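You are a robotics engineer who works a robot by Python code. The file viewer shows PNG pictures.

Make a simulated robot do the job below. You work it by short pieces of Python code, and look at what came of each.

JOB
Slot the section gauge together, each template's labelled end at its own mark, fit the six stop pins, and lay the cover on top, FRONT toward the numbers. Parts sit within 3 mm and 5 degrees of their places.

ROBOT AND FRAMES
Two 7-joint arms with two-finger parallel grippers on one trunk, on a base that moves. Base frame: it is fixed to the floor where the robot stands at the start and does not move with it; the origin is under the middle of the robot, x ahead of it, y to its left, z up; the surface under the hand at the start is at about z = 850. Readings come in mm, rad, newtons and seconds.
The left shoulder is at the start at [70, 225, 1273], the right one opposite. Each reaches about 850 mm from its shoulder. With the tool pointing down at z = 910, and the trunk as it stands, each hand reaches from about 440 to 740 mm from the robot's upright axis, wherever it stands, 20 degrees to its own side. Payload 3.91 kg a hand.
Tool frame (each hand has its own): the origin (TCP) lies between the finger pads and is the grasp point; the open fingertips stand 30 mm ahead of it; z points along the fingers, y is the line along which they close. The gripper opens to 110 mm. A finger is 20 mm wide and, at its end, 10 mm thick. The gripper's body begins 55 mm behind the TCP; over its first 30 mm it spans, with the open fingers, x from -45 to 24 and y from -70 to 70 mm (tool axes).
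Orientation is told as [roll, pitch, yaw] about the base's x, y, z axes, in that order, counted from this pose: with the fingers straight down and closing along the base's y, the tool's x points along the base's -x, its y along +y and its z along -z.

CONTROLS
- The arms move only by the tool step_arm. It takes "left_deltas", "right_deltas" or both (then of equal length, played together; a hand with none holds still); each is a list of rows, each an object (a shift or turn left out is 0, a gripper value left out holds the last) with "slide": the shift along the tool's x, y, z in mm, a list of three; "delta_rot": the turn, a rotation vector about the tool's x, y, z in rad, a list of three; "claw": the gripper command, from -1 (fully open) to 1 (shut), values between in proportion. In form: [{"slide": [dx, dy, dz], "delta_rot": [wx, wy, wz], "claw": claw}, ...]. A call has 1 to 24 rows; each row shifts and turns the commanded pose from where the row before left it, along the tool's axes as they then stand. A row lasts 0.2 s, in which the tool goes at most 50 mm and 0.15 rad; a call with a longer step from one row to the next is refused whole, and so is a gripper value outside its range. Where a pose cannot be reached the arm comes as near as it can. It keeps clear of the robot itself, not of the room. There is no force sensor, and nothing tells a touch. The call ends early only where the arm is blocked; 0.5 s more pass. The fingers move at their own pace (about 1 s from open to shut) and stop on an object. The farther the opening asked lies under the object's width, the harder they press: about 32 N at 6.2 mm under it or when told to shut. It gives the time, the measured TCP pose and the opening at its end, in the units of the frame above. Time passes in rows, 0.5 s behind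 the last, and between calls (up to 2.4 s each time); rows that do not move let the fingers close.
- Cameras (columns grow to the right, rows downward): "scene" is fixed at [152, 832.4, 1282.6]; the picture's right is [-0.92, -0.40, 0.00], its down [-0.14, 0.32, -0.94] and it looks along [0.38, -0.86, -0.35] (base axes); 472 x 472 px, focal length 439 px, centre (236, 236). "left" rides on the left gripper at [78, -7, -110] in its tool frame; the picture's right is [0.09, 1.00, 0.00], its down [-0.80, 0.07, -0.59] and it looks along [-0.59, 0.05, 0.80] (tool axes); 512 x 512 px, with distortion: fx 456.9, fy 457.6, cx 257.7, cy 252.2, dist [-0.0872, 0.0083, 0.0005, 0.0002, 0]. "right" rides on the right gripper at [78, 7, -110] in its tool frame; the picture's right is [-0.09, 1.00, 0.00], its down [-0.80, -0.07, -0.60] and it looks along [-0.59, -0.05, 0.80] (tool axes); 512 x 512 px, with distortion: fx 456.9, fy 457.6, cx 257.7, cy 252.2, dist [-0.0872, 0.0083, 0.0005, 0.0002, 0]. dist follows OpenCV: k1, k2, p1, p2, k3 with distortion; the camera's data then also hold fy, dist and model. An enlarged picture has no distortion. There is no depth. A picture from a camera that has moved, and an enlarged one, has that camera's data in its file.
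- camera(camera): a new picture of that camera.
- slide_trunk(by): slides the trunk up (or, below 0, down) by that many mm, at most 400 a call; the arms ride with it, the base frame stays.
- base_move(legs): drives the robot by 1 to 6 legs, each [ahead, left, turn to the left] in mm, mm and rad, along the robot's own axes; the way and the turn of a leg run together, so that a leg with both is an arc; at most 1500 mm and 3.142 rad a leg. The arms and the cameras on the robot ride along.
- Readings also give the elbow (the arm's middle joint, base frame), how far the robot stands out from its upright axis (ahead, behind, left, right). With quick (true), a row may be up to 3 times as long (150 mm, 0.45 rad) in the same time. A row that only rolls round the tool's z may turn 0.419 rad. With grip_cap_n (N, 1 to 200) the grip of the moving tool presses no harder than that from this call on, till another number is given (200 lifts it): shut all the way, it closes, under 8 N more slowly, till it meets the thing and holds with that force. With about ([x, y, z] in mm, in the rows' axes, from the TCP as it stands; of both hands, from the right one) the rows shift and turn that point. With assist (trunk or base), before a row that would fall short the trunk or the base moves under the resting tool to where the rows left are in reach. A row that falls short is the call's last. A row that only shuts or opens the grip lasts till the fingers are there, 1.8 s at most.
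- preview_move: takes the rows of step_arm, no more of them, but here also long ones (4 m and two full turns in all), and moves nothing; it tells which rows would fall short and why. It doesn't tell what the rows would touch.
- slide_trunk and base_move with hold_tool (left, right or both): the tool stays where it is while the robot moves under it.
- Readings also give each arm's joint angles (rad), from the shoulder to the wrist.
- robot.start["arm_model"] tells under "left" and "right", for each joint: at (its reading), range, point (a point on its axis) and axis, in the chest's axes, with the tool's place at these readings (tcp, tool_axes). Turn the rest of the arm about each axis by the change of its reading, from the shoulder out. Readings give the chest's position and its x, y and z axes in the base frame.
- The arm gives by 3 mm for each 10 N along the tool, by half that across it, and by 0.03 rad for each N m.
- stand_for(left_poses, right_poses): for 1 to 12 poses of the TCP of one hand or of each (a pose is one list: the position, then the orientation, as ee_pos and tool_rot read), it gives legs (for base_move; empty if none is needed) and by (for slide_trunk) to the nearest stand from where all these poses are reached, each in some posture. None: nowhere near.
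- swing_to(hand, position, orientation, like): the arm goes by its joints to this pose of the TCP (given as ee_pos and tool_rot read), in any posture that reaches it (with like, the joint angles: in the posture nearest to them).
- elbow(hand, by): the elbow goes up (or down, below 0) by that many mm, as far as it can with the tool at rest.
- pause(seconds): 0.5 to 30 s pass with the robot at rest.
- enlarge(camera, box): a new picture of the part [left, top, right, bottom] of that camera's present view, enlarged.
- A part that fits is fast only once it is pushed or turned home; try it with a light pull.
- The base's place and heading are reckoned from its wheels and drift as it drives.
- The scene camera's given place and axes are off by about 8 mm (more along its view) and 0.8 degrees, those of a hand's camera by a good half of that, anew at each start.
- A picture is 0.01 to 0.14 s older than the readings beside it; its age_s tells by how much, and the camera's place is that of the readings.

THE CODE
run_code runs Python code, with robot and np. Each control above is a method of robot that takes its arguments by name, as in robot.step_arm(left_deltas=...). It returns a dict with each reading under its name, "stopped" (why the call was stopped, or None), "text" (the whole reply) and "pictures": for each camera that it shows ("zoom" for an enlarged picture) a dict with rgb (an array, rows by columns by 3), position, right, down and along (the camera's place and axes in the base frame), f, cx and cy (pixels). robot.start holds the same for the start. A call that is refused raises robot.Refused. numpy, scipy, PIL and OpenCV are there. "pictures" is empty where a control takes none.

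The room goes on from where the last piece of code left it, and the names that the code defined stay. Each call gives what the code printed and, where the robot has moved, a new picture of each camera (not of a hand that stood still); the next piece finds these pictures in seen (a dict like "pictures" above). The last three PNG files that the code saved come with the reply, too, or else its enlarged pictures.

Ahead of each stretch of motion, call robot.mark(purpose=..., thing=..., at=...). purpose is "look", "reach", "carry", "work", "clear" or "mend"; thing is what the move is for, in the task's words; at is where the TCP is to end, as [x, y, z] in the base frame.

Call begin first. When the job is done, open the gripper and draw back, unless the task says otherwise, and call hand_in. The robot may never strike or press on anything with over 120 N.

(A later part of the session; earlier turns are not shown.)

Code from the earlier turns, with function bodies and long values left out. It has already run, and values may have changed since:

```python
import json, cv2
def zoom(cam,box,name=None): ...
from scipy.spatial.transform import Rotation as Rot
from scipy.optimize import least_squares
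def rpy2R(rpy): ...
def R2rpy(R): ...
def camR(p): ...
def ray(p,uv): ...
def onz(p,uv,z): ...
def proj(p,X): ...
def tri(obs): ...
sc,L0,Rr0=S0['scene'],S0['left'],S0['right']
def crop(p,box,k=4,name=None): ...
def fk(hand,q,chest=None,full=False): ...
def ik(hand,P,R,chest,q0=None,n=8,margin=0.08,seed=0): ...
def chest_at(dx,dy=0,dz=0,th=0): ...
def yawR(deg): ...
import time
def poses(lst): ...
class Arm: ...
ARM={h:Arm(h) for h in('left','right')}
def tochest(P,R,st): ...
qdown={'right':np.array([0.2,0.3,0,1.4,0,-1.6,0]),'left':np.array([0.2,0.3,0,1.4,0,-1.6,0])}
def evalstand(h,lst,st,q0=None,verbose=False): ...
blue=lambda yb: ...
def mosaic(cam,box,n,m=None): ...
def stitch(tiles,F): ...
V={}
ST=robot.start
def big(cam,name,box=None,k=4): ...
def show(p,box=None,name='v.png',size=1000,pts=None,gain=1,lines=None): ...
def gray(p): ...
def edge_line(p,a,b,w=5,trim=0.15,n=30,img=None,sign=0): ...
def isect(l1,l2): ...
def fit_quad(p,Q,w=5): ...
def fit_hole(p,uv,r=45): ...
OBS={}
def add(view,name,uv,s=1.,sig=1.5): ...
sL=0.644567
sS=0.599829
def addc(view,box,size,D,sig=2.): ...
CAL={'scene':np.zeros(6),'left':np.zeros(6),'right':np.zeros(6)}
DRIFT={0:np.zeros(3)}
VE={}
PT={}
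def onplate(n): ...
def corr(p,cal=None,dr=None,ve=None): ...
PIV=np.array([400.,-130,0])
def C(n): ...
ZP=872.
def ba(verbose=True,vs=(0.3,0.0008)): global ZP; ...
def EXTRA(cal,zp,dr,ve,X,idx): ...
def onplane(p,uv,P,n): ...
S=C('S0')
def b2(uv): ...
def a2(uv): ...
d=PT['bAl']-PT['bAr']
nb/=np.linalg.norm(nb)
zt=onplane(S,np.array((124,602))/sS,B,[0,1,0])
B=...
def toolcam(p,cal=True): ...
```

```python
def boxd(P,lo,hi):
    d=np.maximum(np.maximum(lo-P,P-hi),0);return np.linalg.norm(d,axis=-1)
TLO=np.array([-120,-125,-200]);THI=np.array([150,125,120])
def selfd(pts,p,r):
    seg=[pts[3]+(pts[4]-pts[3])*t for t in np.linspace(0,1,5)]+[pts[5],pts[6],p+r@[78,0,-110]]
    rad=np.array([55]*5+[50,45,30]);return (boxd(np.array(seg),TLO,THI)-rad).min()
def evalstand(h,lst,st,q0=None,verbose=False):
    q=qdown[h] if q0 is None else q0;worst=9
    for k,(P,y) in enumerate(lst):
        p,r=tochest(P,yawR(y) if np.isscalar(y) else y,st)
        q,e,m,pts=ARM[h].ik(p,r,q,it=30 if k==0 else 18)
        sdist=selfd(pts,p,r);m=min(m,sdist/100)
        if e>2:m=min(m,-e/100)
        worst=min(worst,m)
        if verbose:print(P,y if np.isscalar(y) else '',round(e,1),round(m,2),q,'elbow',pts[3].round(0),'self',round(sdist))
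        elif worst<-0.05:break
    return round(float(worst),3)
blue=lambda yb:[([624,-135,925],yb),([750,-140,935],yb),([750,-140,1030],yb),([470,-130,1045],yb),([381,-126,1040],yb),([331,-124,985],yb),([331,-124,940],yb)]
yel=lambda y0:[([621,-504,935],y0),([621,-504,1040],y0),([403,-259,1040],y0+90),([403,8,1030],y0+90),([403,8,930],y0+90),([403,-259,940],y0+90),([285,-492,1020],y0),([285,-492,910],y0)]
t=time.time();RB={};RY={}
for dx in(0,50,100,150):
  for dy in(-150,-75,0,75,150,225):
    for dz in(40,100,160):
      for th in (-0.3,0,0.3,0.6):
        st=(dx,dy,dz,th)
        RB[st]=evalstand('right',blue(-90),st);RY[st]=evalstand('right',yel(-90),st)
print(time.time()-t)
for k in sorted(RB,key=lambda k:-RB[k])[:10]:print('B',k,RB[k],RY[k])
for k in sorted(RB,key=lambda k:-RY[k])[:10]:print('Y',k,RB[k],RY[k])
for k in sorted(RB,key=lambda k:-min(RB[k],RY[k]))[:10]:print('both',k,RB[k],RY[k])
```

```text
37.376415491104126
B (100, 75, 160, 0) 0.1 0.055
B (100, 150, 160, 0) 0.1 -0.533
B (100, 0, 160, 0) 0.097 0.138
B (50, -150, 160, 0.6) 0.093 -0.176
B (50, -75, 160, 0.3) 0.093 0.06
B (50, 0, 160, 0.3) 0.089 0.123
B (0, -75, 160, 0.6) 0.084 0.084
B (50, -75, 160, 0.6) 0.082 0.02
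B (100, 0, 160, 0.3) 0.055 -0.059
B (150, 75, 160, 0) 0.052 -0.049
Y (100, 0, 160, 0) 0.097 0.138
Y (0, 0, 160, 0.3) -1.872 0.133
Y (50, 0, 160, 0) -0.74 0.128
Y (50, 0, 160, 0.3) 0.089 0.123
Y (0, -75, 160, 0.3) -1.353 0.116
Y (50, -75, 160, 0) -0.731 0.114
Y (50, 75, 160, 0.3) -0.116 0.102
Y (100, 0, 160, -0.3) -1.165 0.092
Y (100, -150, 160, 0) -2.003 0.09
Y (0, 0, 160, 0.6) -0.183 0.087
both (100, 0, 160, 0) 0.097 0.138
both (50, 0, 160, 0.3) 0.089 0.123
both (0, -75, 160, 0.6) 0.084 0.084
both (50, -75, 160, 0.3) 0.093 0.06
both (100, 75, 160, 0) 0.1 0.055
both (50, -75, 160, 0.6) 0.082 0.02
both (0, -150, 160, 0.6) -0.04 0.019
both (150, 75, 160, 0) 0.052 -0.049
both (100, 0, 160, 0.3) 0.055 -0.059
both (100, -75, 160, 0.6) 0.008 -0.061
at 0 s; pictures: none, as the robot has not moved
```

```python
st=(100,0,160,0)
evalstand('right',blue(-90),st,verbose=True);evalstand('right',yel(-90),st,verbose=True)
Rpark=Rot.from_euler('x',-28,degrees=True).as_matrix()@yawR(-90);print(Rpark,R2rpy(Rpark))
evalstand('left',[([410,210,1100],Rpark)],st,verbose=True)
for yw in(0,-90,90):
    print(yw);evalstand('left',[([715,344,945],yw),([710,93,945],yw),([710,93,1000],yw),([509,-47,960],yw),([410,36,960],yw),([305,-39,960],yw),([502,-216,960],yw)],st,verbose=True)
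pinsL=lambda y:[([720,344,945],y),([720,344,1000],y),([710,93,945],y),([710,93,1060],y),([509,-47,1060],y),([410,36,950],y),([305,-39,1000],y),([305,-39,950],y),([502,-216,950],y),([397,-290,1000],y),([397,-290,950],y),([299,-209,1000],y),([299,-209,950],y)]
RP={}
for dx in(0,50,100,150):
  for dy in(-300,-225,-150,-75,0):
    for dz in(100,160):
      for th in (-0.9,-0.6,-0.3,0):
        RP[(dx,dy,dz,th)]=evalstand('left',pinsL(0),(dx,dy,dz,th))
for k in sorted(RP,key=lambda k:-RP[k])[:10]:print('P',k,RP[k])
```

```text
[624, -135, 925] -90 0.0 0.3 [ 0.29 -0.1  -0.23  1.21  0.44 -1.51  1.38] elbow [ 172. -188. -278.] self 48
[750, -140, 935] -90 1.7 0.16 [ 0.97 -0.12 -0.08  0.2  -0.01 -1.17  1.72] elbow [ 323. -185. -150.] self 128
[750, -140, 1030] -90 0.0 0.3 [ 0.78 -0.1  -0.1   0.8  -0.05 -1.58  1.76] elbow [ 290. -191. -197.] self 100
[470, -130, 1045] -90 0.0 0.1 [-0.15  0.09 -0.35  2.08  0.12 -1.91  1.82] elbow [  40. -244. -298.] self 39
[381, -126, 1040] -90 0.0 0.12 [-0.39  0.29 -0.49  2.3   0.23 -1.83  1.91] elbow [ -27. -300. -274.] self 12
[331, -124, 985] -90 0.0 0.1 [-0.53  0.42 -0.59  2.26  0.35 -1.6   1.93] elbow [ -60. -334. -249.] self 10
[331, -124, 940] -90 0.0 0.39 [-0.55  0.34 -0.57  2.12  0.4  -1.48  1.83] elbow [ -68. -314. -252.] self 42
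[621, -504, 935] -90 0.0 0.59 [ 0.54  0.24  0.48  0.85  0.39 -1.42  0.65] elbow [ 230. -303. -238.] self 144
[621, -504, 1040] -90 0.0 0.26 [ 0.49  0.3   0.37  1.17  0.44 -1.75  0.67] elbow [ 216. -318. -242.] self 153
[403, -259, 1040] 0 0.0 0.17 [-0.47  0.03  0.06  2.3   0.2  -1.83 -0.23] elbow [ -52. -232. -276.] self 64
[403, 8, 1030] 0 0.0 0.14 [-0.06  0.12 -0.83  2.    0.14 -1.87  0.71] elbow [  61. -245. -299.] self 14
[403, 8, 930] 0 0.0 0.42 [-0.12  0.12 -0.81  1.75  0.14 -1.59  0.68] elbow [  46. -245. -298.] self 52
[403, -259, 940] 0 0.0 0.33 [-0.49 -0.07  0.12  2.03  0.01 -1.54 -0.16] elbow [ -56. -205. -273.] self 53
[285, -492, 1020] -90 0.0 0.15 [-0.31 -0.11  0.88  2.08  0.64 -1.86  0.08] elbow [ -12. -206. -289.] self 66
[285, -492, 910] -90 0.0 0.17 [-0.09 -0.23  1.02  1.76  0.72 -1.51 -0.19] elbow [  50. -172. -295.] self 51
[[-0.    1.    0.  ]
 [ 0.88  0.   -0.47]
 [-0.47 -0.   -0.88]] [-0.   -0.49 -1.57]
[410, 210, 1100]  69.0 -0.69 [-0.23 -0.4   0.33  2.34  0.24 -2.01 -2.19] elbow [  23.  116. -276.] self 3
0
[715, 344, 945] 0 0.0 0.56 [ 0.67  0.16  0.16  0.71 -0.13 -1.4  -0.1 ] elbow [ 267.  277. -218.] self 138
[710, 93, 945] 0 0.0 0.27 [ 0.67 -0.13 -0.19  0.73 -0.1  -1.41  0.33] elbow [ 265.  184. -221.] self 76
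[710, 93, 1000] 0 0.0 0.27 [ 0.63 -0.13 -0.17  0.93 -0.18 -1.58  0.4 ] elbow [ 258.  185. -227.] self 72
[509, -47, 960] 0 0.0 0.29 [ 0.14 -0.11 -0.66  1.47 -0.04 -1.65  0.71] elbow [ 124.  181. -291.] self 41
[410, 36, 960] 0 0.0 0.35 [-0.2   0.16 -0.65  1.91  0.01 -1.66  0.66] elbow [  23.  262. -296.] self 45
[305, -39, 960] 0 0.0 0.35 [-0.12  0.26 -1.11  1.94  0.1  -1.66  1.03] elbow [  41.  286. -294.] self 35
[502, -216, 960] 0 56.9 -0.57 [ 0.48 -0.4  -0.79  0.8  -0.42 -1.46  1.31] elbow [ 205.   97. -232.] self 9
-90
[715, 344, 945] -90 0.0 0.56 [ 0.74  0.25  0.07  0.6  -0.57 -1.32 -1.23] elbow [ 277.  301. -201.] self 162
[710, 93, 945] -90 0.0 0.32 [ 0.72 -0.08 -0.23  0.66 -0.47 -1.36 -0.88] elbow [ 279.  198. -210.] self 94
[710, 93, 1000] -90 0.0 0.3 [ 0.69 -0.1  -0.14  0.86 -0.6  -1.55 -0.8 ] elbow [ 272.  195. -217.] self 86
[509, -47, 960] -90 0.0 0.26 [ 0.15 -0.14 -0.56  1.44 -0.46 -1.65 -0.54] elbow [ 127.  175. -290.] self 43
[410, 36, 960] -90 0.0 0.34 [-0.23  0.1  -0.54  1.9  -0.38 -1.67 -0.65] elbow [  16.  245. -296.] self 49
[305, -39, 960] -90 0.0 0.35 [-0.17  0.23 -1.01  1.93 -0.22 -1.66 -0.32] elbow [  28.  278. -294.] self 36
[502, -216, 960] -90 56.9 -0.57 [ 0.48 -0.4  -0.79  0.8  -0.42 -1.46 -0.26] elbow [ 205.   97. -232.] self 9
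90
[715, 344, 945] 90 0.0 0.48 [ 0.71  0.08  0.2   0.67  0.37 -1.37  1.  ] elbow [ 277.  256. -212.] self 128
[710, 93, 945] 90 0.0 0.21 [ 0.67 -0.2  -0.17  0.71  0.29 -1.39  1.54] elbow [ 264.  166. -217.] self 67
[710, 93, 1000] 90 0.0 0.24 [ 0.63 -0.16 -0.22  0.93  0.21 -1.58  1.63] elbow [ 256.  176. -227.] self 66
[509, -47, 960] 90 0.0 0.29 [ 0.16 -0.11 -0.75  1.45  0.39 -1.65  1.95] elbow [ 129.  180. -290.] self 40
[410, 36, 960] 90 0.0 0.34 [-0.14  0.2  -0.79  1.9   0.44 -1.67  1.94] elbow [  40.  273. -296.] self 44
[305, -39, 960] 90 0.0 0.34 [-0.03  0.27 -1.26  1.92  0.53 -1.67  2.32] elbow [  63.  288. -295.] self 35
[502, -216, 960] 90 57.1 -0.57 [ 0.47 -0.4  -0.79  0.81 -0.36 -1.46  2.82] elbow [ 201.   97. -234.] self 7
P (50, -75, 160, -0.6) 0.055
P (0, 0, 160, -0.6) 0.051
P (0, 0, 160, -0.9) 0.048
P (100, -150, 160, -0.3) 0.017
P (50, 0, 160, -0.3) 0.006
P (100, 0, 160, -0.3) -0.002
P (50, -75, 160, -0.3) -0.01
P (100, -75, 160, 0) -0.014
P (50, 0, 160, -0.6) -0.015
P (100, -75, 160, -0.3) -0.056
at 0 s; pictures: none, as the robot has not moved
```

```python
st=(108,0,155,0)
def tiltR(yaw,al):
    # lean the fingers toward where the hand camera looks
    return yawR(yaw)@Rot.from_euler('y',-al,degrees=True).as_matrix()
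print(tiltR(-90,28))
rs=np.random.RandomState(1)
for P,yw,al in[([430,230,1090],-90,28),([470,240,1080],-98,28),([500,240,1070],-103,28),([470,260,1070],-98,32),([440,260,1060],-93,32)]:
    p,r=tochest(P,tiltR(yw,al),st);out=[]
    for q0 in [qdown['left'],np.array([0.3,0.8,-0.8,1.8,-0.5,-1.2,-1.0]),np.array([0.3,1.2,-1.2,1.8,-0.5,-0.6,-0.5])]:
        q,e,m,pts=ARM['left'].ik(p,r,q0,it=50);print(P,yw,al,round(e,1),round(m,2),q,pts[3].round(0),round(selfd(pts,p,r)))
print(onplane(S,(0,0),[0,0,0],[0,1,0]),onplane(corr(dict(sc,cam='scene',stand=0)),(471,300),[0,0,0],[0,1,0]),onplane(corr(dict(sc,cam='scene',stand=0)),(471,300),[0,100,0],[0,1,0]))
```

```text
[[-0.    1.    0.  ]
 [ 0.88  0.   -0.47]
 [-0.47  0.   -0.88]]
[430, 230, 1090] -90 28 77.0 0.0 [-0.13 -0.4   0.43  2.28  0.19 -2.01 -2.21] [  48.  118. -279.] 10
[430, 230, 1090] -90 28 77.0 0.0 [-0.13 -0.4   0.43  2.28  0.19 -2.01 -2.21] [  48.  118. -279.] 10
[430, 230, 1090] -90 28 0.0 0.29 [ 0.56  1.49 -0.93  2.23 -1.02  0.11  0.66] [ 98. 525. -29.] 195
[470, 240, 1080] -98 28 83.6 0.0 [ 0.05 -0.4   0.53  2.1   0.02 -2.01 -2.22] [  99.  119. -278.] 14
[470, 240, 1080] -98 28 83.6 0.0 [ 0.05 -0.4   0.53  2.1   0.02 -2.01 -2.22] [  99.  119. -278.] 14
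[470, 240, 1080] -98 28 0.0 0.36 [ 1.06  1.35 -1.39  2.02 -1.1   0.2   0.49] [142. 516. -39.] 239
[500, 240, 1070] -103 28 77.9 0.0 [ 0.13 -0.35  0.52  1.96  0.   -2.01 -2.24] [ 122.  132. -279.] 25
[500, 240, 1070] -103 28 77.9 0.0 [ 0.13 -0.35  0.52  1.96  0.   -2.01 -2.24] [ 122.  132. -279.] 25
[500, 240, 1070] -103 28 0.0 0.38 [ 1.32  1.23 -1.68  1.88 -1.08  0.27  0.41] [181. 504. -31.] 267
[470, 260, 1070] -98 32 96.4 0.0 [ 0.13 -0.4   0.66  2.03  0.01 -2.01 -2.3 ] [ 120.  122. -276.] 21
[470, 260, 1070] -98 32 96.5 0.0 [ 0.13 -0.4   0.66  2.03  0.01 -2.01 -2.3 ] [ 120.  121. -276.] 21
[470, 260, 1070] -98 32 0.0 0.39 [ 0.91  1.38 -1.27  1.95 -1.08  0.28  0.38] [129. 519. -42.] 260
[440, 260, 1060] -93 32 85.3 0.0 [ 0.01 -0.4   0.64  2.12  0.15 -2.01 -2.37] [  85.  121. -280.] 23
[440, 260, 1060] -93 32 85.3 0.0 [ 0.01 -0.4   0.64  2.12  0.15 -2.01 -2.37] [  85.  121. -280.] 23
[440, 260, 1060] -93 32 0.0 0.46 [ 0.51  1.48 -0.97  2.06 -0.97  0.23  0.44] [ 98. 525. -34.] 237
[1158.92    0.   1046.86] [ 34.23   0.   879.48] [ 48.48 100.   928.21]
at 0 s; pictures: none, as the robot has not moved
```

```python
LOG=[]
def do(r,quiet=False):
    global ST
    if 'left_ee_pos' in r or 'right_ee_pos' in r: ST={**ST,**r}
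    LOG.append({k:v for k,v in r.items() if k!='pictures'})
    if not quiet: print(r['text'])
    elif r.get('stopped'): print('STOPPED',r['text'])
    return r
robot.mark(purpose='reach',thing='template A',at=[624,-135,925])
r=do(robot.slide_trunk(by=155))
big('right','R1');big('left','L1')
r=do(robot.base_move(legs=[[108,0,0]]))
STAND=1
big('right','R2');big('left','L2')
for n in('L1','R1','L2','R2'):
    p=V[n];print(n,p['R'].T@(p['position']-p['tcp']),1000*Rot.from_matrix((p['R'].T@camR(p))@(V[n[0]+'0']['R'].T@camR(V[n[0]+'0'])).T).as_rotvec())
show(V['L2'],name='a.png',size=1400);show(V['R2'],name='b.png',size=1400)
```

```text
t: 2.4
left_ee_pos: [369.4, -67.8, 1281.1]
left_tool_rot: [0.002, 0.0, 0.004]
left_width: 109.8
left_joint angles: [2.032, 0.061, -1.621, 1.756, -1.461, 0.445, -3.002]
left_elbow: [342.9, 221.8, 1560.1]
right_ee_pos: [360.5, -405.0, 1260.1]
right_tool_rot: [0.001, 0.004, 0.001]
right_width: 109.9
right_joint angles: [0.059, 2.075, -0.024, 2.121, -1.325, 0.445, 2.154]
right_elbow: [82.7, -488.0, 1575.4]
trunk travel left (down, up): [-923.0, 17.0]
robot x, y, heading: [-2.2, -0.6, -0.003]
stands out: [415.0, 265.0, 284.0, 571.0]
chest position: [5.2, -2.2, 1428.3]
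chest axes: [[1.0, 0.0, -0.0035], [0.0, 1.0, 0.0022], [0.0035, -0.0022, 1.0]]
t: 4.4
left_ee_pos: [480.9, -68.9, 1282.7]
left_tool_rot: [0.002, 0.002, 0.004]
left_width: 109.8
left_joint angles: [2.033, 0.061, -1.62, 1.758, -1.463, 0.447, -3.0]
left_elbow: [447.5, 225.1, 1561.8]
right_ee_pos: [472.1, -405.2, 1258.9]
right_tool_rot: [0.001, 0.004, 0.002]
right_width: 109.9
right_joint angles: [0.065, 2.075, -0.026, 2.122, -1.326, 0.447, 2.154]
right_elbow: [191.9, -488.1, 1573.6]
trunk travel left (down, up): [-923.0, 17.0]
robot x, y, heading: [110.8, -0.1, 0.003]
stands out: [416.0, 265.0, 285.0, 571.0]
chest position: [117.6, -3.3, 1427.6]
chest axes: [[1.0, 0.0007, -0.0049], [-0.0007, 1.0, 0.0021], [0.0049, -0.0021, 1.0]]
L1 [  78.73   -7.16 -111.71] [0.54 1.5  0.16]
R1 [  77.73    6.19 -108.98] [-2.28  1.5  -2.09]
L2 [  78.64   -4.97 -110.65] [ 0.11  1.28 -1.15]
R2 [  77.33    6.76 -110.48] [0.15 2.96 1.66]
at 4 s; pictures: scene, right, left, a.png, b.png
```

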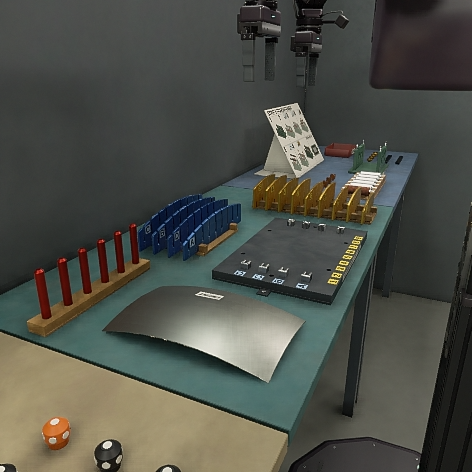

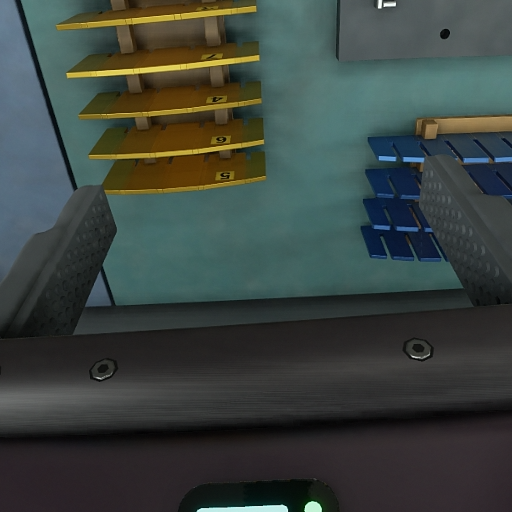

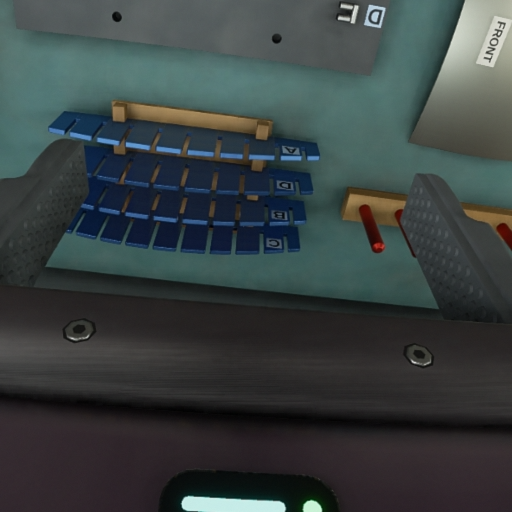

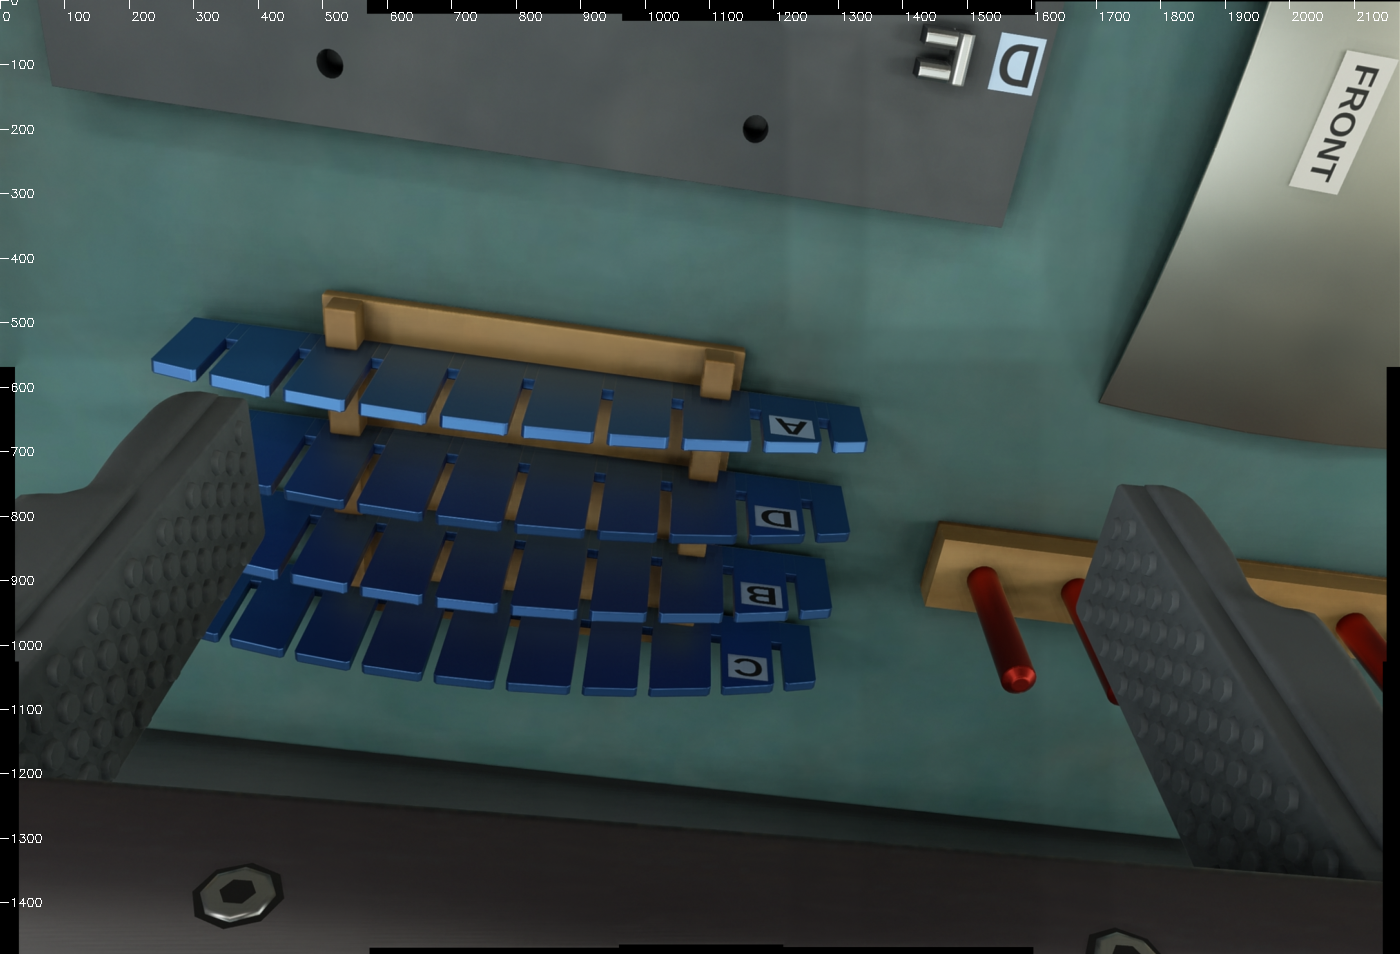

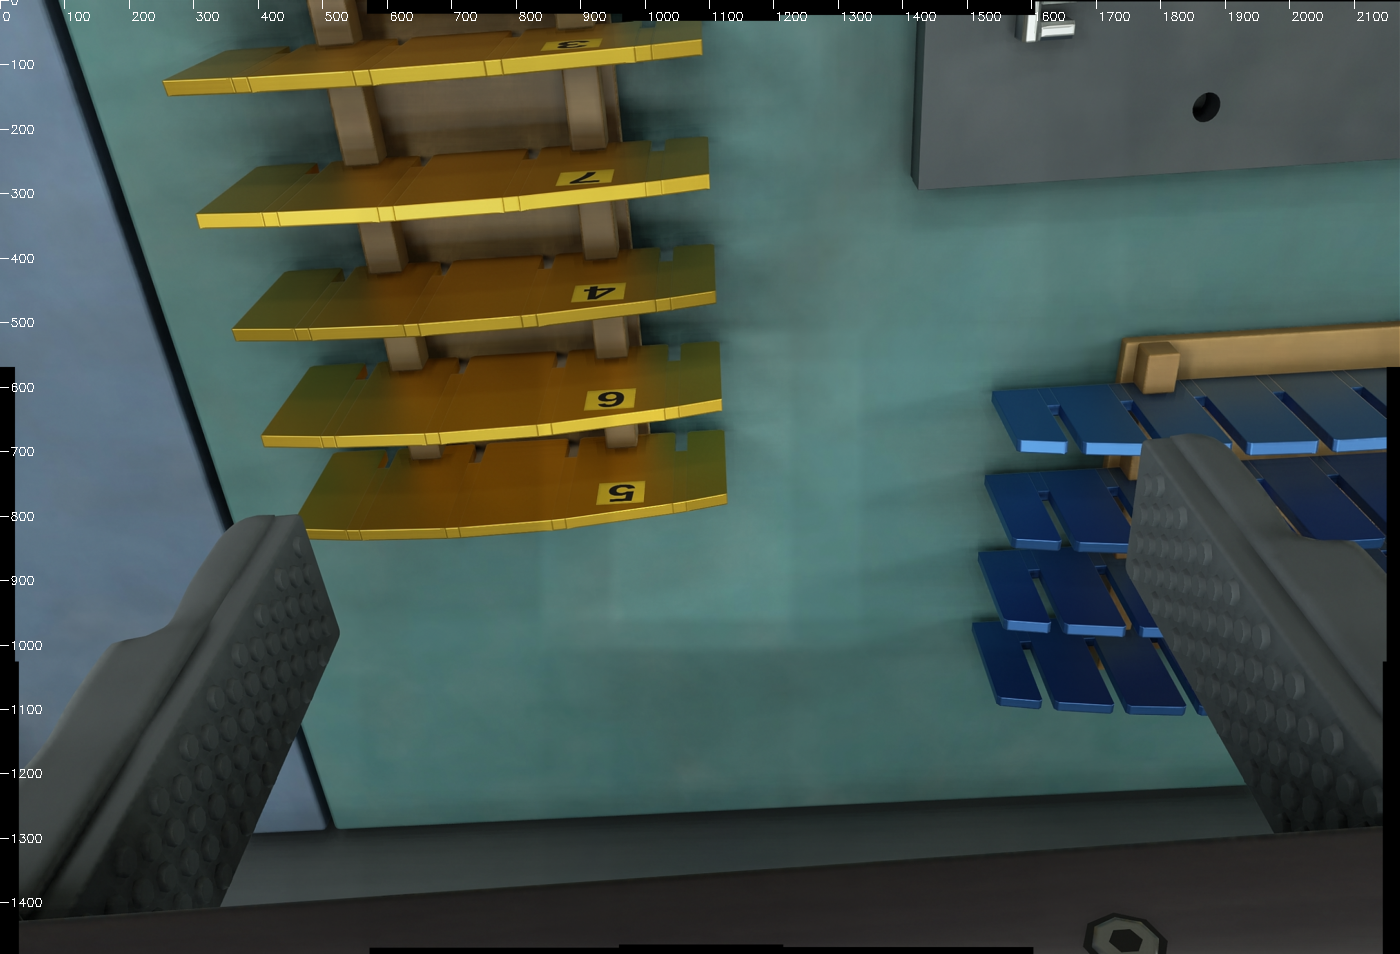

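```python
for n in('L0','L1','L2','R0','R1','R2'):
    p=V[n];print(n,p['position'],p['tcp'],np.round(p['right'],4).tolist(),np.round(p['along'],4).tolist())
for i in range(3):
    r=robot.camera(camera='right');print(r['text'],r['pictures']['right']['position'],r['pictures']['right']['along'].tolist())
show(V['L1'],name='a.png',size=1400);show(V['R1'],name='b.png',size=1400)
```

```text
L0 [ 291.   -75.9 1236.7] [ 368.3  -68.5 1128.8] [-0.0896, 0.996, -0.0006] [0.5942, 0.0531, -0.8026]
L1 [ 290.7  -75.5 1392.8] [ 369.4  -67.8 1281.1] [-0.0895, 0.996, 0.0012] [0.5914, 0.0541, -0.8046]
L2 [ 402.5  -74.4 1393.5] [ 480.9  -68.9 1282.7] [-0.0908, 0.9959, 0.0018] [0.5899, 0.0552, -0.8056]
R0 [ 282.3 -399.1 1215.7] [ 360.4 -405.2 1105.7] [0.0883, 0.9961, 0.0014] [0.5925, -0.0514, -0.8039]
R1 [ 283.2 -399.  1369.4] [ 360.5 -405.  1260.1] [0.0863, 0.9962, 0.0034] [0.5898, -0.0483, -0.8061]
R2 [ 395.2 -398.7 1369.7] [ 472.1 -405.2 1258.9] [0.089, 0.996, 0.0008] [0.5885, -0.0519, -0.8068]
taken [ 395.2 -398.7 1369.7] [0.5885, -0.0519, -0.8068]
taken [ 395.2 -398.7 1369.7] [0.5885, -0.0519, -0.8068]
taken [ 395.2 -398.7 1369.7] [0.5885, -0.0519, -0.8068]
at 4 s; pictures: a.png, b.png
```

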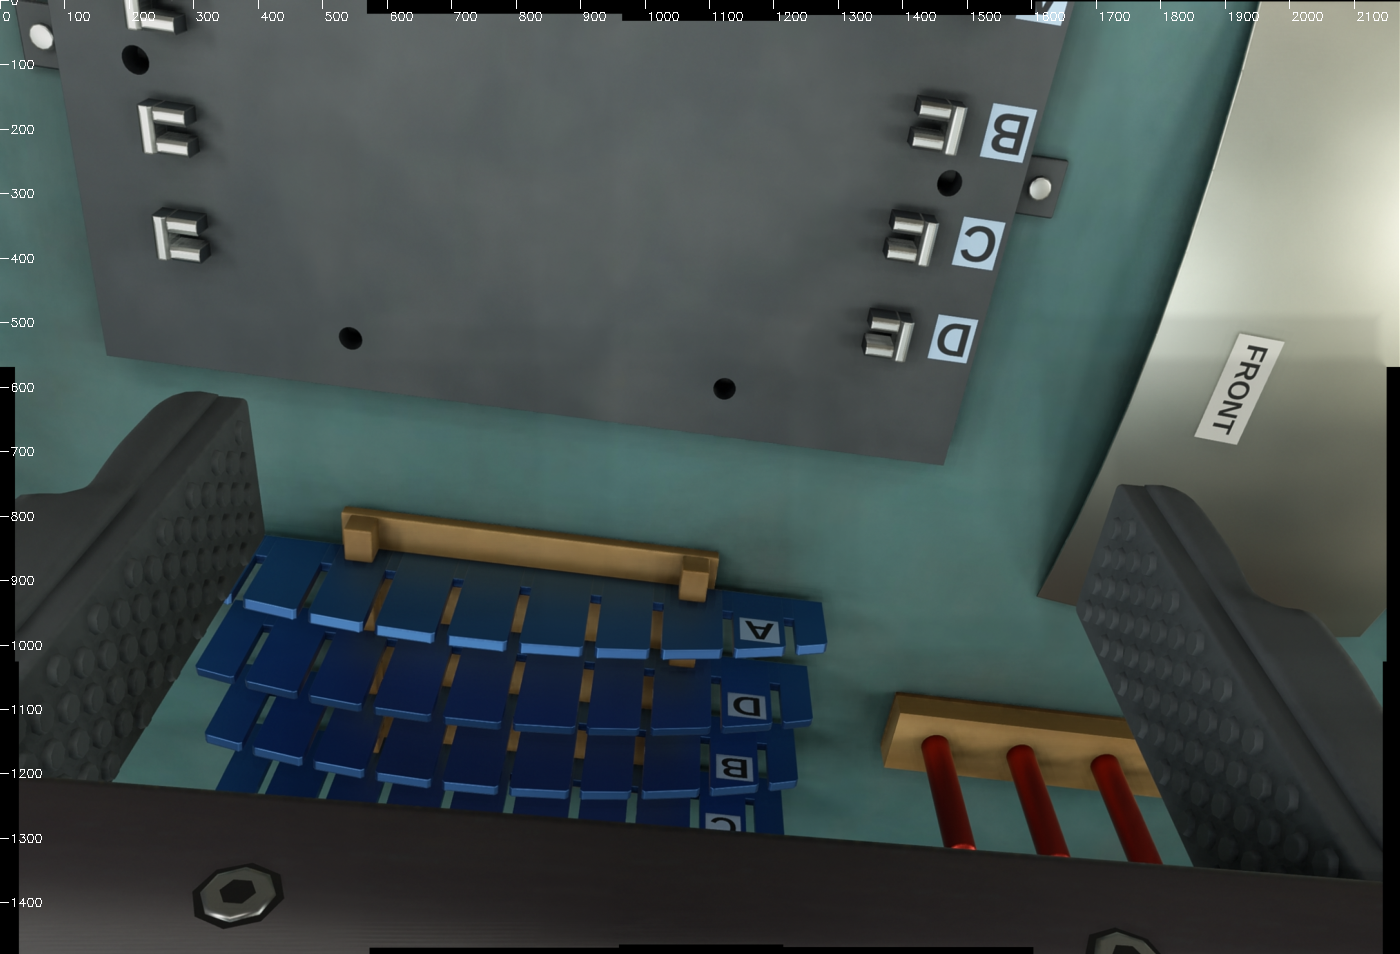

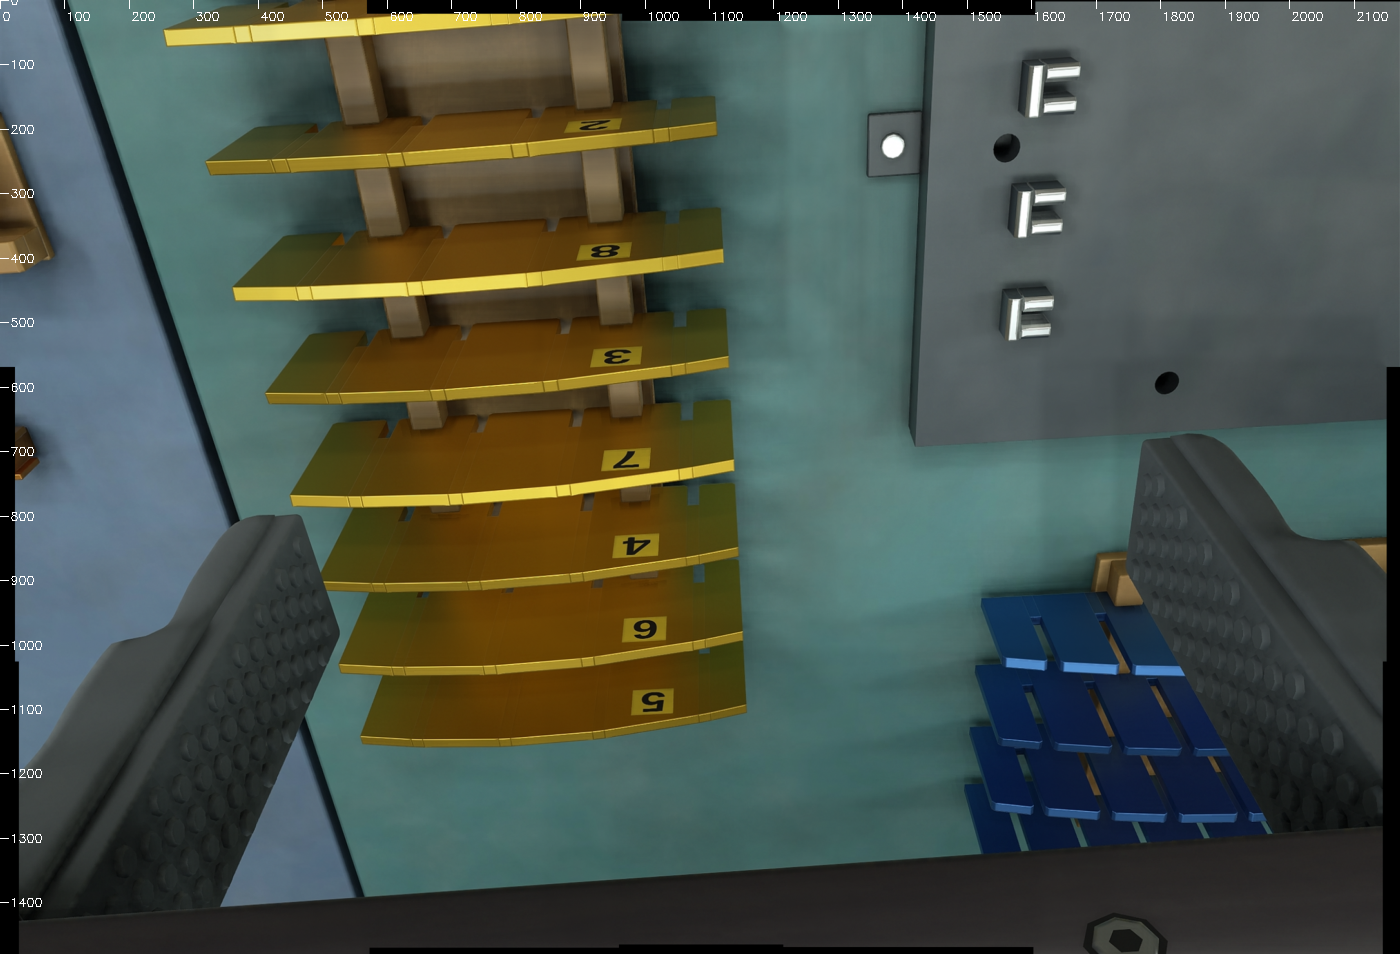

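```python
def chest_now(): return (np.array(ST['chest position']),np.array(ST['chest axes']).T)
def solveq(h,P,R,q0):
    cp,cR=chest_now();q,e,m,pts=ARM[h].ik(cR.T@(np.array(P,float)-cp),cR.T@R,q0,it=60);return q,e,m
Rp=tiltR(-93,30);Pp=[440,255,1075]
q,e,m=solveq('left',Pp,Rp,np.array([0.5,1.48,-0.97,2.1,-1.0,0.2,0.5]));print(q,e,m)
robot.mark(purpose='clear',thing='left hand away from the gauge',at=Pp)
r=do(robot.swing_to(hand='left',position=Pp,orientation=[float(x) for x in R2rpy(Rp)],like=[float(x) for x in q]))
Pa=[624,-135,1015];Ra=yawR(-92.2)
q,e,m=solveq('right',Pa,Ra,qdown['right']);print(q,e,m)
robot.mark(purpose='reach',thing='template A',at=[624,-135,925])
r=do(robot.swing_to(hand='right',position=Pa,orientation=[float(x) for x in R2rpy(Ra)],like=[float(x) for x in q]))
big('right','R3');big('left','L3')
show(V['L3'],name='a.png',size=1400);show(V['R3'],name='b.png',size=1400)
```

```text
[ 0.58  1.5  -0.99  2.13 -1.    0.2   0.5 ] 1.3923737144427707e-13 0.38758402998293073
t: 9.4
left_ee_pos: [441.1, 255.3, 1076.6]
left_tool_rot: [0.001, -0.52, -1.621]
left_width: 109.8
left_joint angles: [0.648, 1.506, -1.054, 2.133, -0.993, 0.199, 0.511]
left_elbow: [208.4, 524.3, 1402.8]
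right_ee_pos: [469.8, -403.0, 1260.1]
right_tool_rot: [0.001, 0.002, 0.001]
right_width: 109.9
right_joint angles: [0.059, 2.077, -0.024, 2.114, -1.326, 0.449, 2.149]
right_elbow: [189.7, -485.7, 1572.5]
trunk travel left (down, up): [-923.0, 17.0]
robot x, y, heading: [110.6, -0.1, 0.003]
stands out: [412.0, 265.0, 592.0, 567.0]
chest position: [114.1, -0.3, 1426.5]
chest axes: [[1.0, 0.0006, -0.0026], [-0.0006, 1.0, 0.0], [0.0026, 0.0, 1.0]]
[ 0.28 -0.   -0.31  1.52  0.37 -1.81  1.55] 3.3266757983254893e-13 0.1994641040162053
t: 15.4
left_ee_pos: [440.5, 255.8, 1074.1]
left_tool_rot: [0.0, -0.523, -1.622]
left_width: 109.8
left_joint angles: [0.538, 1.501, -0.942, 2.133, -0.998, 0.192, 0.508]
left_elbow: [207.4, 523.6, 1401.3]
right_ee_pos: [625.6, -135.4, 1014.3]
right_tool_rot: [-0.001, 0.001, -1.608]
right_width: 109.9
right_joint angles: [0.276, 0.003, -0.314, 1.534, 0.389, -1.812, 1.534]
right_elbow: [280.9, -215.6, 1144.5]
trunk travel left (down, up): [-923.0, 17.0]
robot x, y, heading: [110.6, -0.1, 0.003]
stands out: [585.0, 265.0, 594.0, 281.0]
chest position: [114.5, 2.9, 1427.6]
chest axes: [[1.0, 0.0005, -0.0031], [-0.0005, 1.0, -0.0014], [0.0031, 0.0014, 1.0]]
at 15 s; pictures: scene, right, left, a.png, b.png
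```

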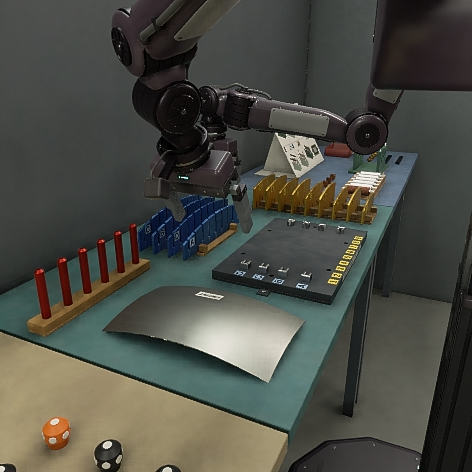

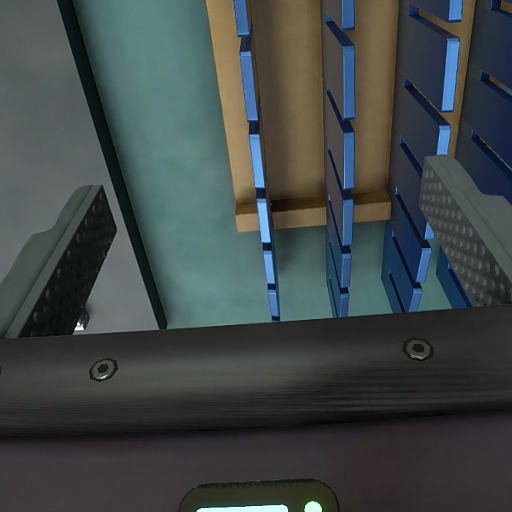

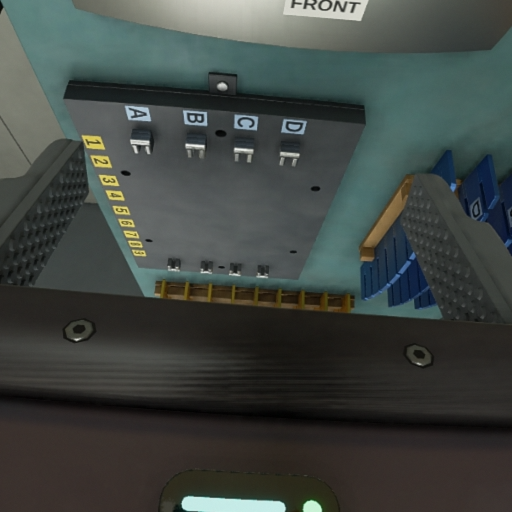

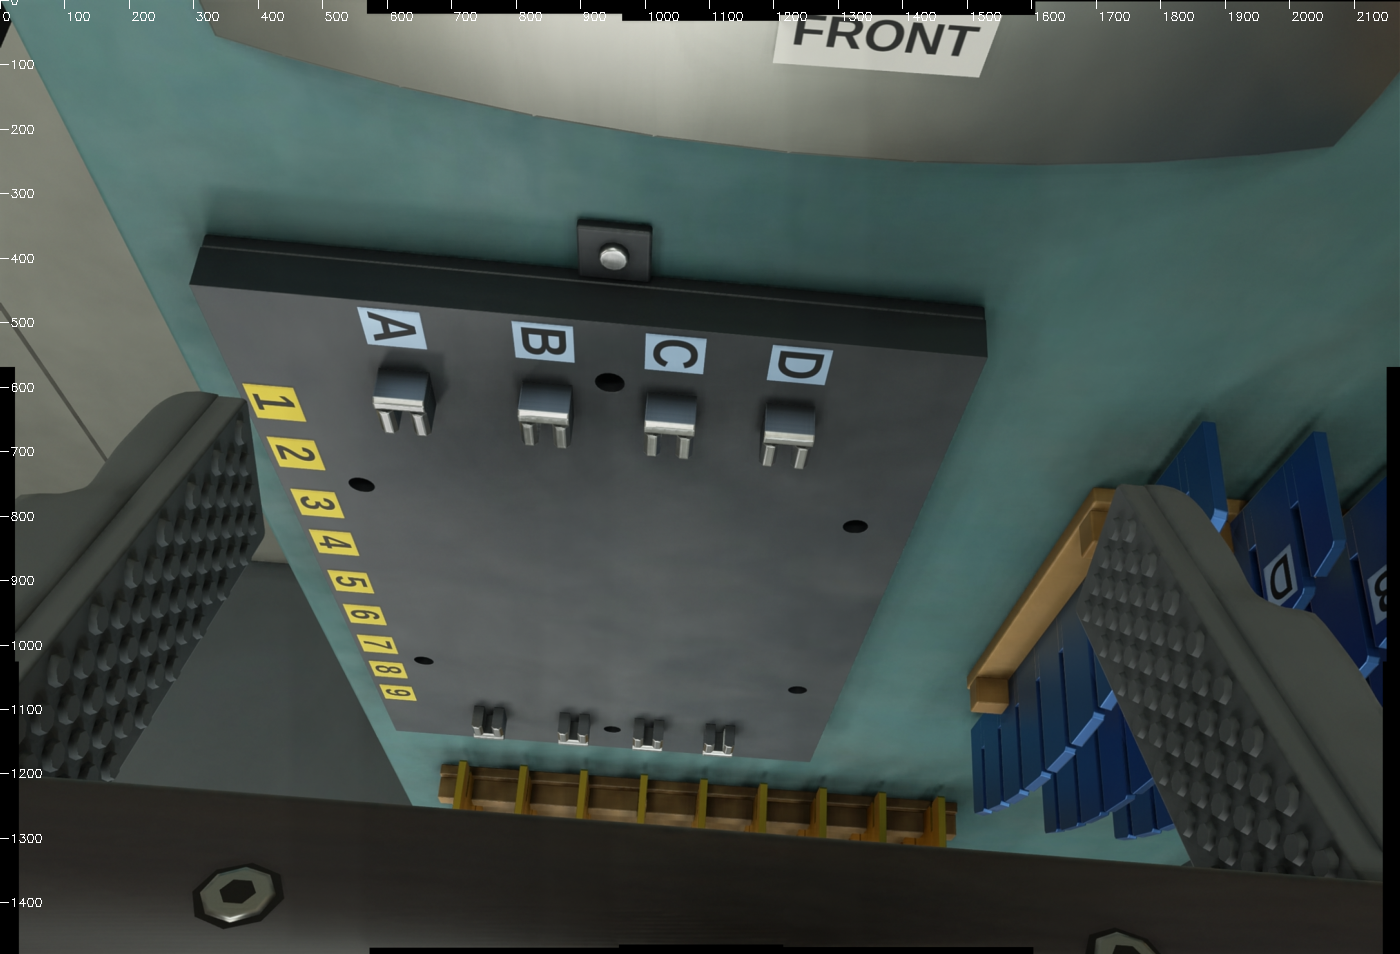

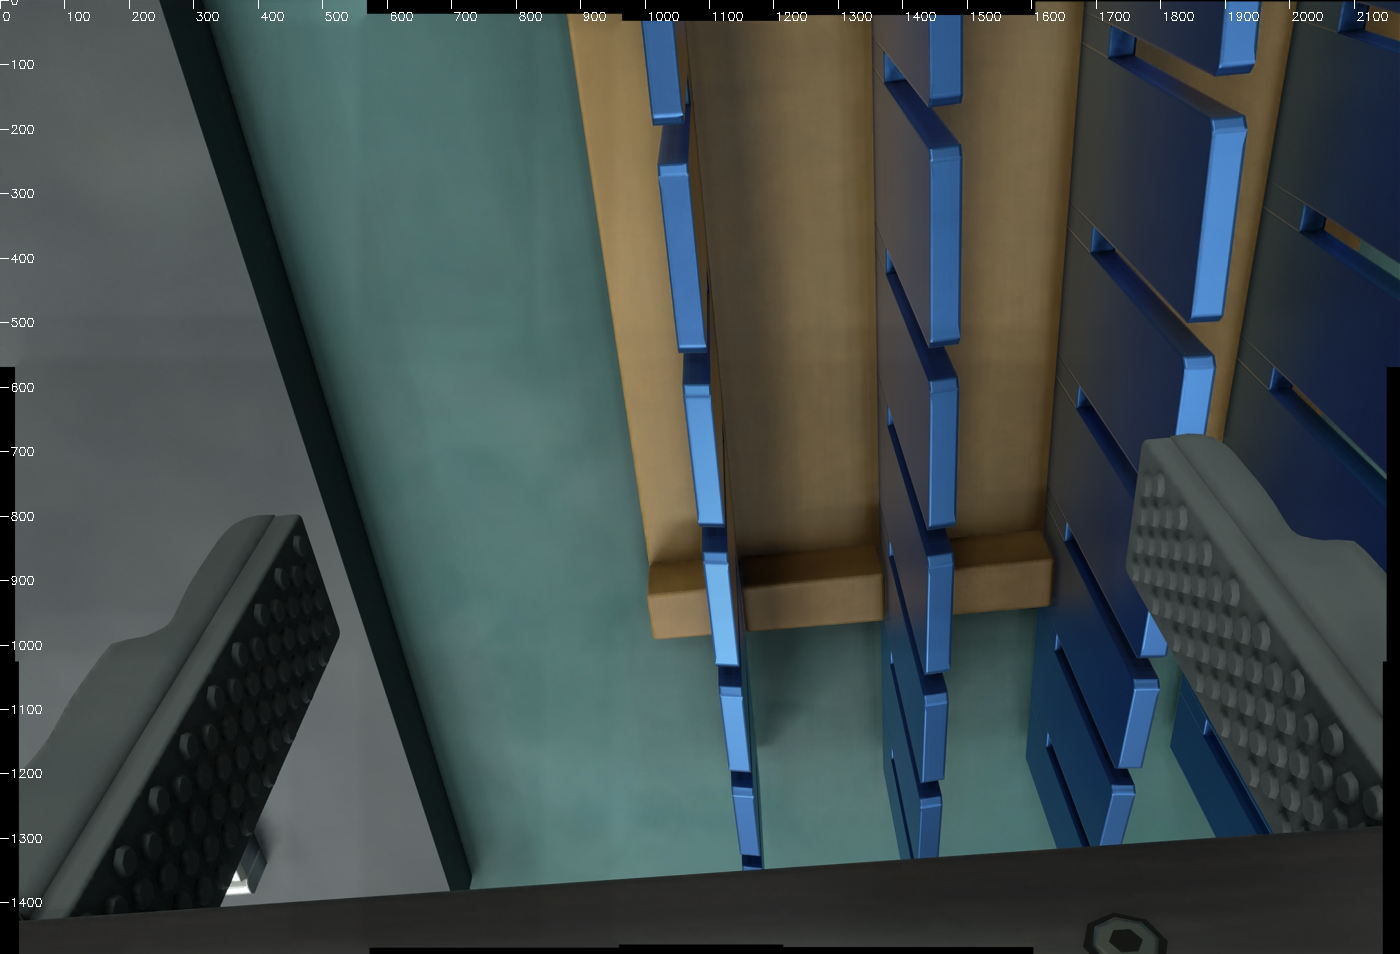

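```python
MIR=np.diag([1,-1,1.]);FL=np.diag([-1,1,1.])
Ms=[V[n]['R'].T@camR(V[n]) for n in V if n[0]=='R']+[MIR@V[n]['R'].T@camR(V[n])@FL for n in V if n[0]=='L']
MR=Rot.from_matrix(np.array(Ms)).mean().as_matrix();print(np.round(MR,4).tolist())
MOUNT={'right':(np.array([78,7,-110.]),MR),'left':(np.array([78,-7,-110.]),MIR@MR@FL)}
def fuse(p):
    if p['cam']=='scene' or 'raw' in p:return
    p['raw']={k:p[k] for k in('position','right','down','along','tcp','R')}
    mp,mR=MOUNT[p['cam']];u,_,vt=np.linalg.svd(camR(p));Rc=u@vt@mR.T
    R=Rot.from_matrix(np.array([Rc,p['R']])).mean().as_matrix()
    t=(p['tcp']+p['position']-R@mp)/2
    c=R@mR;p.update(tcp=t,R=R,position=t+R@mp,right=c[:,0],down=c[:,1],along=c[:,2])
for n in V:fuse(V[n])
_big=big
def big(cam,name,box=None,k=4):
    p=_big(cam,name,box,k);fuse(p);return p
# present stand becomes the reference (0); the start stand is called -1
for n in V:V[n]['stand']={0:-1,1:0}[V[n]['stand']] if V[n]['cam']!='scene' else 0
STAND=0;DRIFT={0:np.zeros(3),-1:np.zeros(3)}
def man_quad(view,name,Q,s,w=6):
    q,e=fit_quad(V[view],np.array(Q)/s,w)
    if e>0.3 or np.abs(q*s-Q).max()>6:print('check',view,name,round(e,2),(q*s-Q).round(1).ravel())
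    for i in range(4):add(view,f'{name}{i}',q[i],sig=.6)
    return q
for l,Q in dict(A=[(366,344),(356,307),(419,313),(427,350)],B=[(516,357),(512,320),(574,327),(575,363)],C=[(645,369),(645,333),(707,339),(703,375)],D=[(767,380),(772,345),(833,350),(825,386)]).items():man_quad('L3','lab'+l,Q,sL)
for l,Q in {'1':[(256,417),(242,383),(294,388),(307,422)],'2':[(278,466),(266,436),(315,440),(326,471)],'3':[(301,514),(290,487),(335,491),(345,519)],'4':[(319,552),(309,529),(351,532),(359,556)],'5':[(335,591),(327,569),(367,572),(374,595)],'6':[(350,622),(342,603),(380,606),(387,626)],'7':[(363,651),(356,634),(392,637),(398,654)],'8':[(374,676),(368,660),(402,663),(408,679)],'9':[(385,698),(379,684),(412,687),(417,701)]}.items():man_quad('L3','labn'+l,Q,sL,4)
for v,H in [('L3',dict(hL=(609,382),hB1=(855,526),hB2=(797,690),hR=(612,729),hF2=(423,660),hF1=(361,484))),('L1',dict(hL=(949,183),hB1=(724,388),hB2=(350,338),hR=(135,60))),('L2',dict(hB1=(755,129),hB2=(329,63))),('R1',dict(hR=(1006,148),hB2=(1166,382))),('R2',dict(hB2=(1206,107)))]:
    for n,uv in H.items():
        c,a=fit_hole(V[v],np.array(uv)/sL,36);add(v,n,c,sig=.8)
for l,Q in dict(B=[(990,103),(1037,109),(1026,163),(980,156)],C=[(961,217),(1005,223),(995,270),(952,264)],D=[(936,314),(978,320),(969,363),(928,357)]).items():man_quad('L1','lab'+l,Q,sL)
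man_quad('L2','labD',[(1003,32),(1047,39),(1032,96),(988,89)],sL)
# labels on templates: order (-y,low),(+y,low),(+y,high),(-y,high)
for l,Q in dict(A=[(770,413),(812,416),(815,441),(767,438)],D=[(756,504),(798,507),(797,533),(752,530)],B=[(742,581),(783,584),(781,610),(739,607)],C=[(730,653),(769,656),(767,682),(727,679)]).items():man_quad('L2','tb'+l,Q,sL,5)
for l,Q in dict(A=[(741,616),(779,619),(779,645),(739,642)],D=[(728,691),(766,694),(765,720),(726,717)],B=[(717,754),(753,757),(752,782),(715,779)]).items():man_quad('L1','tb'+l,Q,sL,5)
def b2s(Q):return np.array([b2(q) for q in Q])
for l,Q in dict(A=[(757,675),(703,709),(699,610),(753,577)],D=[(570,603),(513,634),(508,534),(566,504)],B=[(389,563),(331,594),(326,496),(385,466)],C=[(214,521),(154,551),(146,455),(208,426)]).items():man_quad('S0','tb'+l,b2s(Q),1.,3)
man_quad('L2','fr',[(1347,51),(1398,60),(1337,194),(1289,186)],sL)
man_quad('L1','fr',[(1241,333),(1285,341),(1237,445),(1195,438)],sL)
man_quad('S0','fr',np.array([(826,123),(794,147),(643,117),(676,95)])/(1400/1330)+[500,700],1.)
for l,Q in {'7':[(556,173),(614,169),(613,183),(553,187)],'4':[(574,285),(626,282),(624,299),(571,303)],'6':[(587,391),(637,388),(634,408),(583,411)],'5':[(599,483),(646,480),(644,503),(595,506)]}.items():man_quad('R2','ty'+l,Q,sL,5)
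for l,Q in {'9':[(488,64),(569,59),(562,74),(476,79)],'2':[(517,237),(591,233),(585,256),(507,261)],'8':[(536,401),(606,397),(602,427),(528,432)],'3':[(556,531),(622,527),(619,559),(550,563)],'7':[(573,656),(635,652),(632,688),(568,692)],'4':[(589,754),(647,750),(645,787),(584,791)]}.items():man_quad('R0','ty'+l,Q,sL,5)
for l,Q in {'8':[(580,244),(632,241),(630,258),(576,261)],'3':[(593,348),(642,345),(640,365),(590,368)],'7':[(604,450),(651,447),(649,469),(601,472)],'4':[(614,535),(659,533),(658,557),(612,559)],'6':[(624,617),(667,615),(666,641),(622,643)],'5':[(633,690),(674,688),(673,713),(631,716)]}.items():man_quad('R1','ty'+l,Q,sL,5)
for v,H in [('L3',dict(cBL=(988,357),cFL=(190,284),cFR=(396,730),cBR=(811,761))),('L1',dict(cBL=(944,464),cBR=(106,354),bAl=(822,603))),('L2',dict(cBL=(1002,227),cBR=(52,86),bAl=(860,407),bAr=(195,317),bDl=(841,486),bBl=(824,560),bCl=(809,626))),('R1',dict(cBR=(916,445),bAr=(981,598),bDr=(975,665),bBr=(970,728),bCr=(964,785))),('R2',dict(cBR=(918,189),bAr=(992,392),bDr=(985,474),bBr=(978,552),bCr=(972,623))),('R3',dict(bBr=(1026,760),bCr=(1171,746)))]:
    for n,uv in H.items():add(v,n,uv,sL,2.)
for k in [('R0','brR')]:OBS.pop(k)
addc('S0',[740,180,1420,640],1400,{'bDl':(450,837),'bBl':(266,799),'bCl':(90,762)},1.5)
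# finger tip corners, in the tool frame
FING={'left':('L0',[((247,400),1,-1),((265,533),-1,-1),((1119,486),1,1),((1077,607),-1,1)]),'right':('R0',[((301,517),1,-1),((340,633),-1,-1),((1143,440),1,1),((1126,568),-1,1)])}
def mountcam(h,cal=None,like=None):
    cal=CAL[h] if cal is None else cal;mp,mR=MOUNT[h];R=mR@cv2.Rodrigues(cal[3:])[0]
    q=dict(like or {});q.update(position=mp+mR@cal[:3],right=R[:,0],down=R[:,1],along=R[:,2]);return q
def EXTRA(cal,zp,dr,ve,X,idx):
    r=[]
    z=[X[idx[n],2] for n in('y9b','y2b','y8b','y3b','y7b','bAl','bAr','bDl','bBl','bCl','bDr','bBr','bCr') if n in idx];r+=list((np.array(z)-np.mean(z))/0.5)
    for h,(v,L) in FING.items():
        c=mountcam(h,cal[h],{k:V[v][k] for k in('f','cx','cy')})
        r+=list(((proj(c,[[9.5*a,55.*b,29.7] for _,a,b in L])-np.array([uv for uv,_,_ in L])/sL)/8).ravel())
    return r
t=time.time();ba(vs=(0.55,0.001));print(time.time()-t)
for h,(v,L) in FING.items():
    c=mountcam(h,None,{k:V[v][k] for k in('f','cx','cy')});print(h,[onplane(c,np.array(uv)/sL,[0,55*b,0],[0,1,0]) for uv,a,b in L])
```

```text
[[-0.0884, -0.801, -0.5921], [0.9961, -0.0713, -0.0522], [-0.0004, -0.5944, 0.8041]]
check L2 tbA 0.94 [-1.8  1.5 -0.5  4.3 -0.5 -3.5  3.6 -2.6]
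cost 48.9 n 307 zp 870.88 +- 0.76
scene [ 7.81  1.79  5.04 -7.21  4.89 -2.06] +- [1.5  1.07 1.7  0.93 1.46 1.04]
left [  2.24   3.54   4.42  -0.67   4.68 -14.92] +- [0.48 0.39 0.72 0.94 1.59 1.25]
right [-1.87 -0.08 -1.09 -1.97 -2.23  6.09] +- [0.59 0.53 0.82 1.87 2.25 1.88]
drift -1 [-0.33 -0.75  0.49]
L0 23 rms 1.64 [('brL', [0.0, 4.7]), ('brR', [-0.0, 6.2])] [ 0.18 -0.02 -0.4  -0.07  0.23 -0.34]
L1 35 rms 0.41 [] [-0.29  0.19 -0.19 -0.09 -0.28  0.16]
L2 33 rms 0.7 [] [-0.59 -0.4   0.2   0.37 -0.9  -0.4 ]
L3 62 rms 0.53 [] [ 0.2   0.5   0.15 -0.24  0.83  0.21]
R0 33 rms 0.47 [] [ 0.21  0.04  0.16  0.11  0.15 -0.29]
R1 31 rms 0.53 [] [-0.06 -0.02  0.11 -0.02 -0.45  0.47]
R2 22 rms 0.36 [] [-0.36  0.19 -0.5  -0.    0.03 -0.16]
R3 2 rms 0.96 [] [ 0.15  0.31 -0.07 -0.36  0.22  0.15]
S0 64 rms 0.98 [('cFL', [-2.8, -3.1])] 
33.97009015083313
left [array([  9.94, -55.  ,  28.25]), array([ -8.61, -55.  ,  28.27]), array([ 9.46, 55.  , 29.26]), array([-9.11, 55.  , 29.35])]
right [array([  9.56, -55.  ,  28.51]), array([ -9.01, -55.  ,  28.5 ]), array([ 9.94, 55.  , 28.73]), array([-8.93, 55.  , 28.57])]
at 15 s; pictures: none, as the robot has not moved
```

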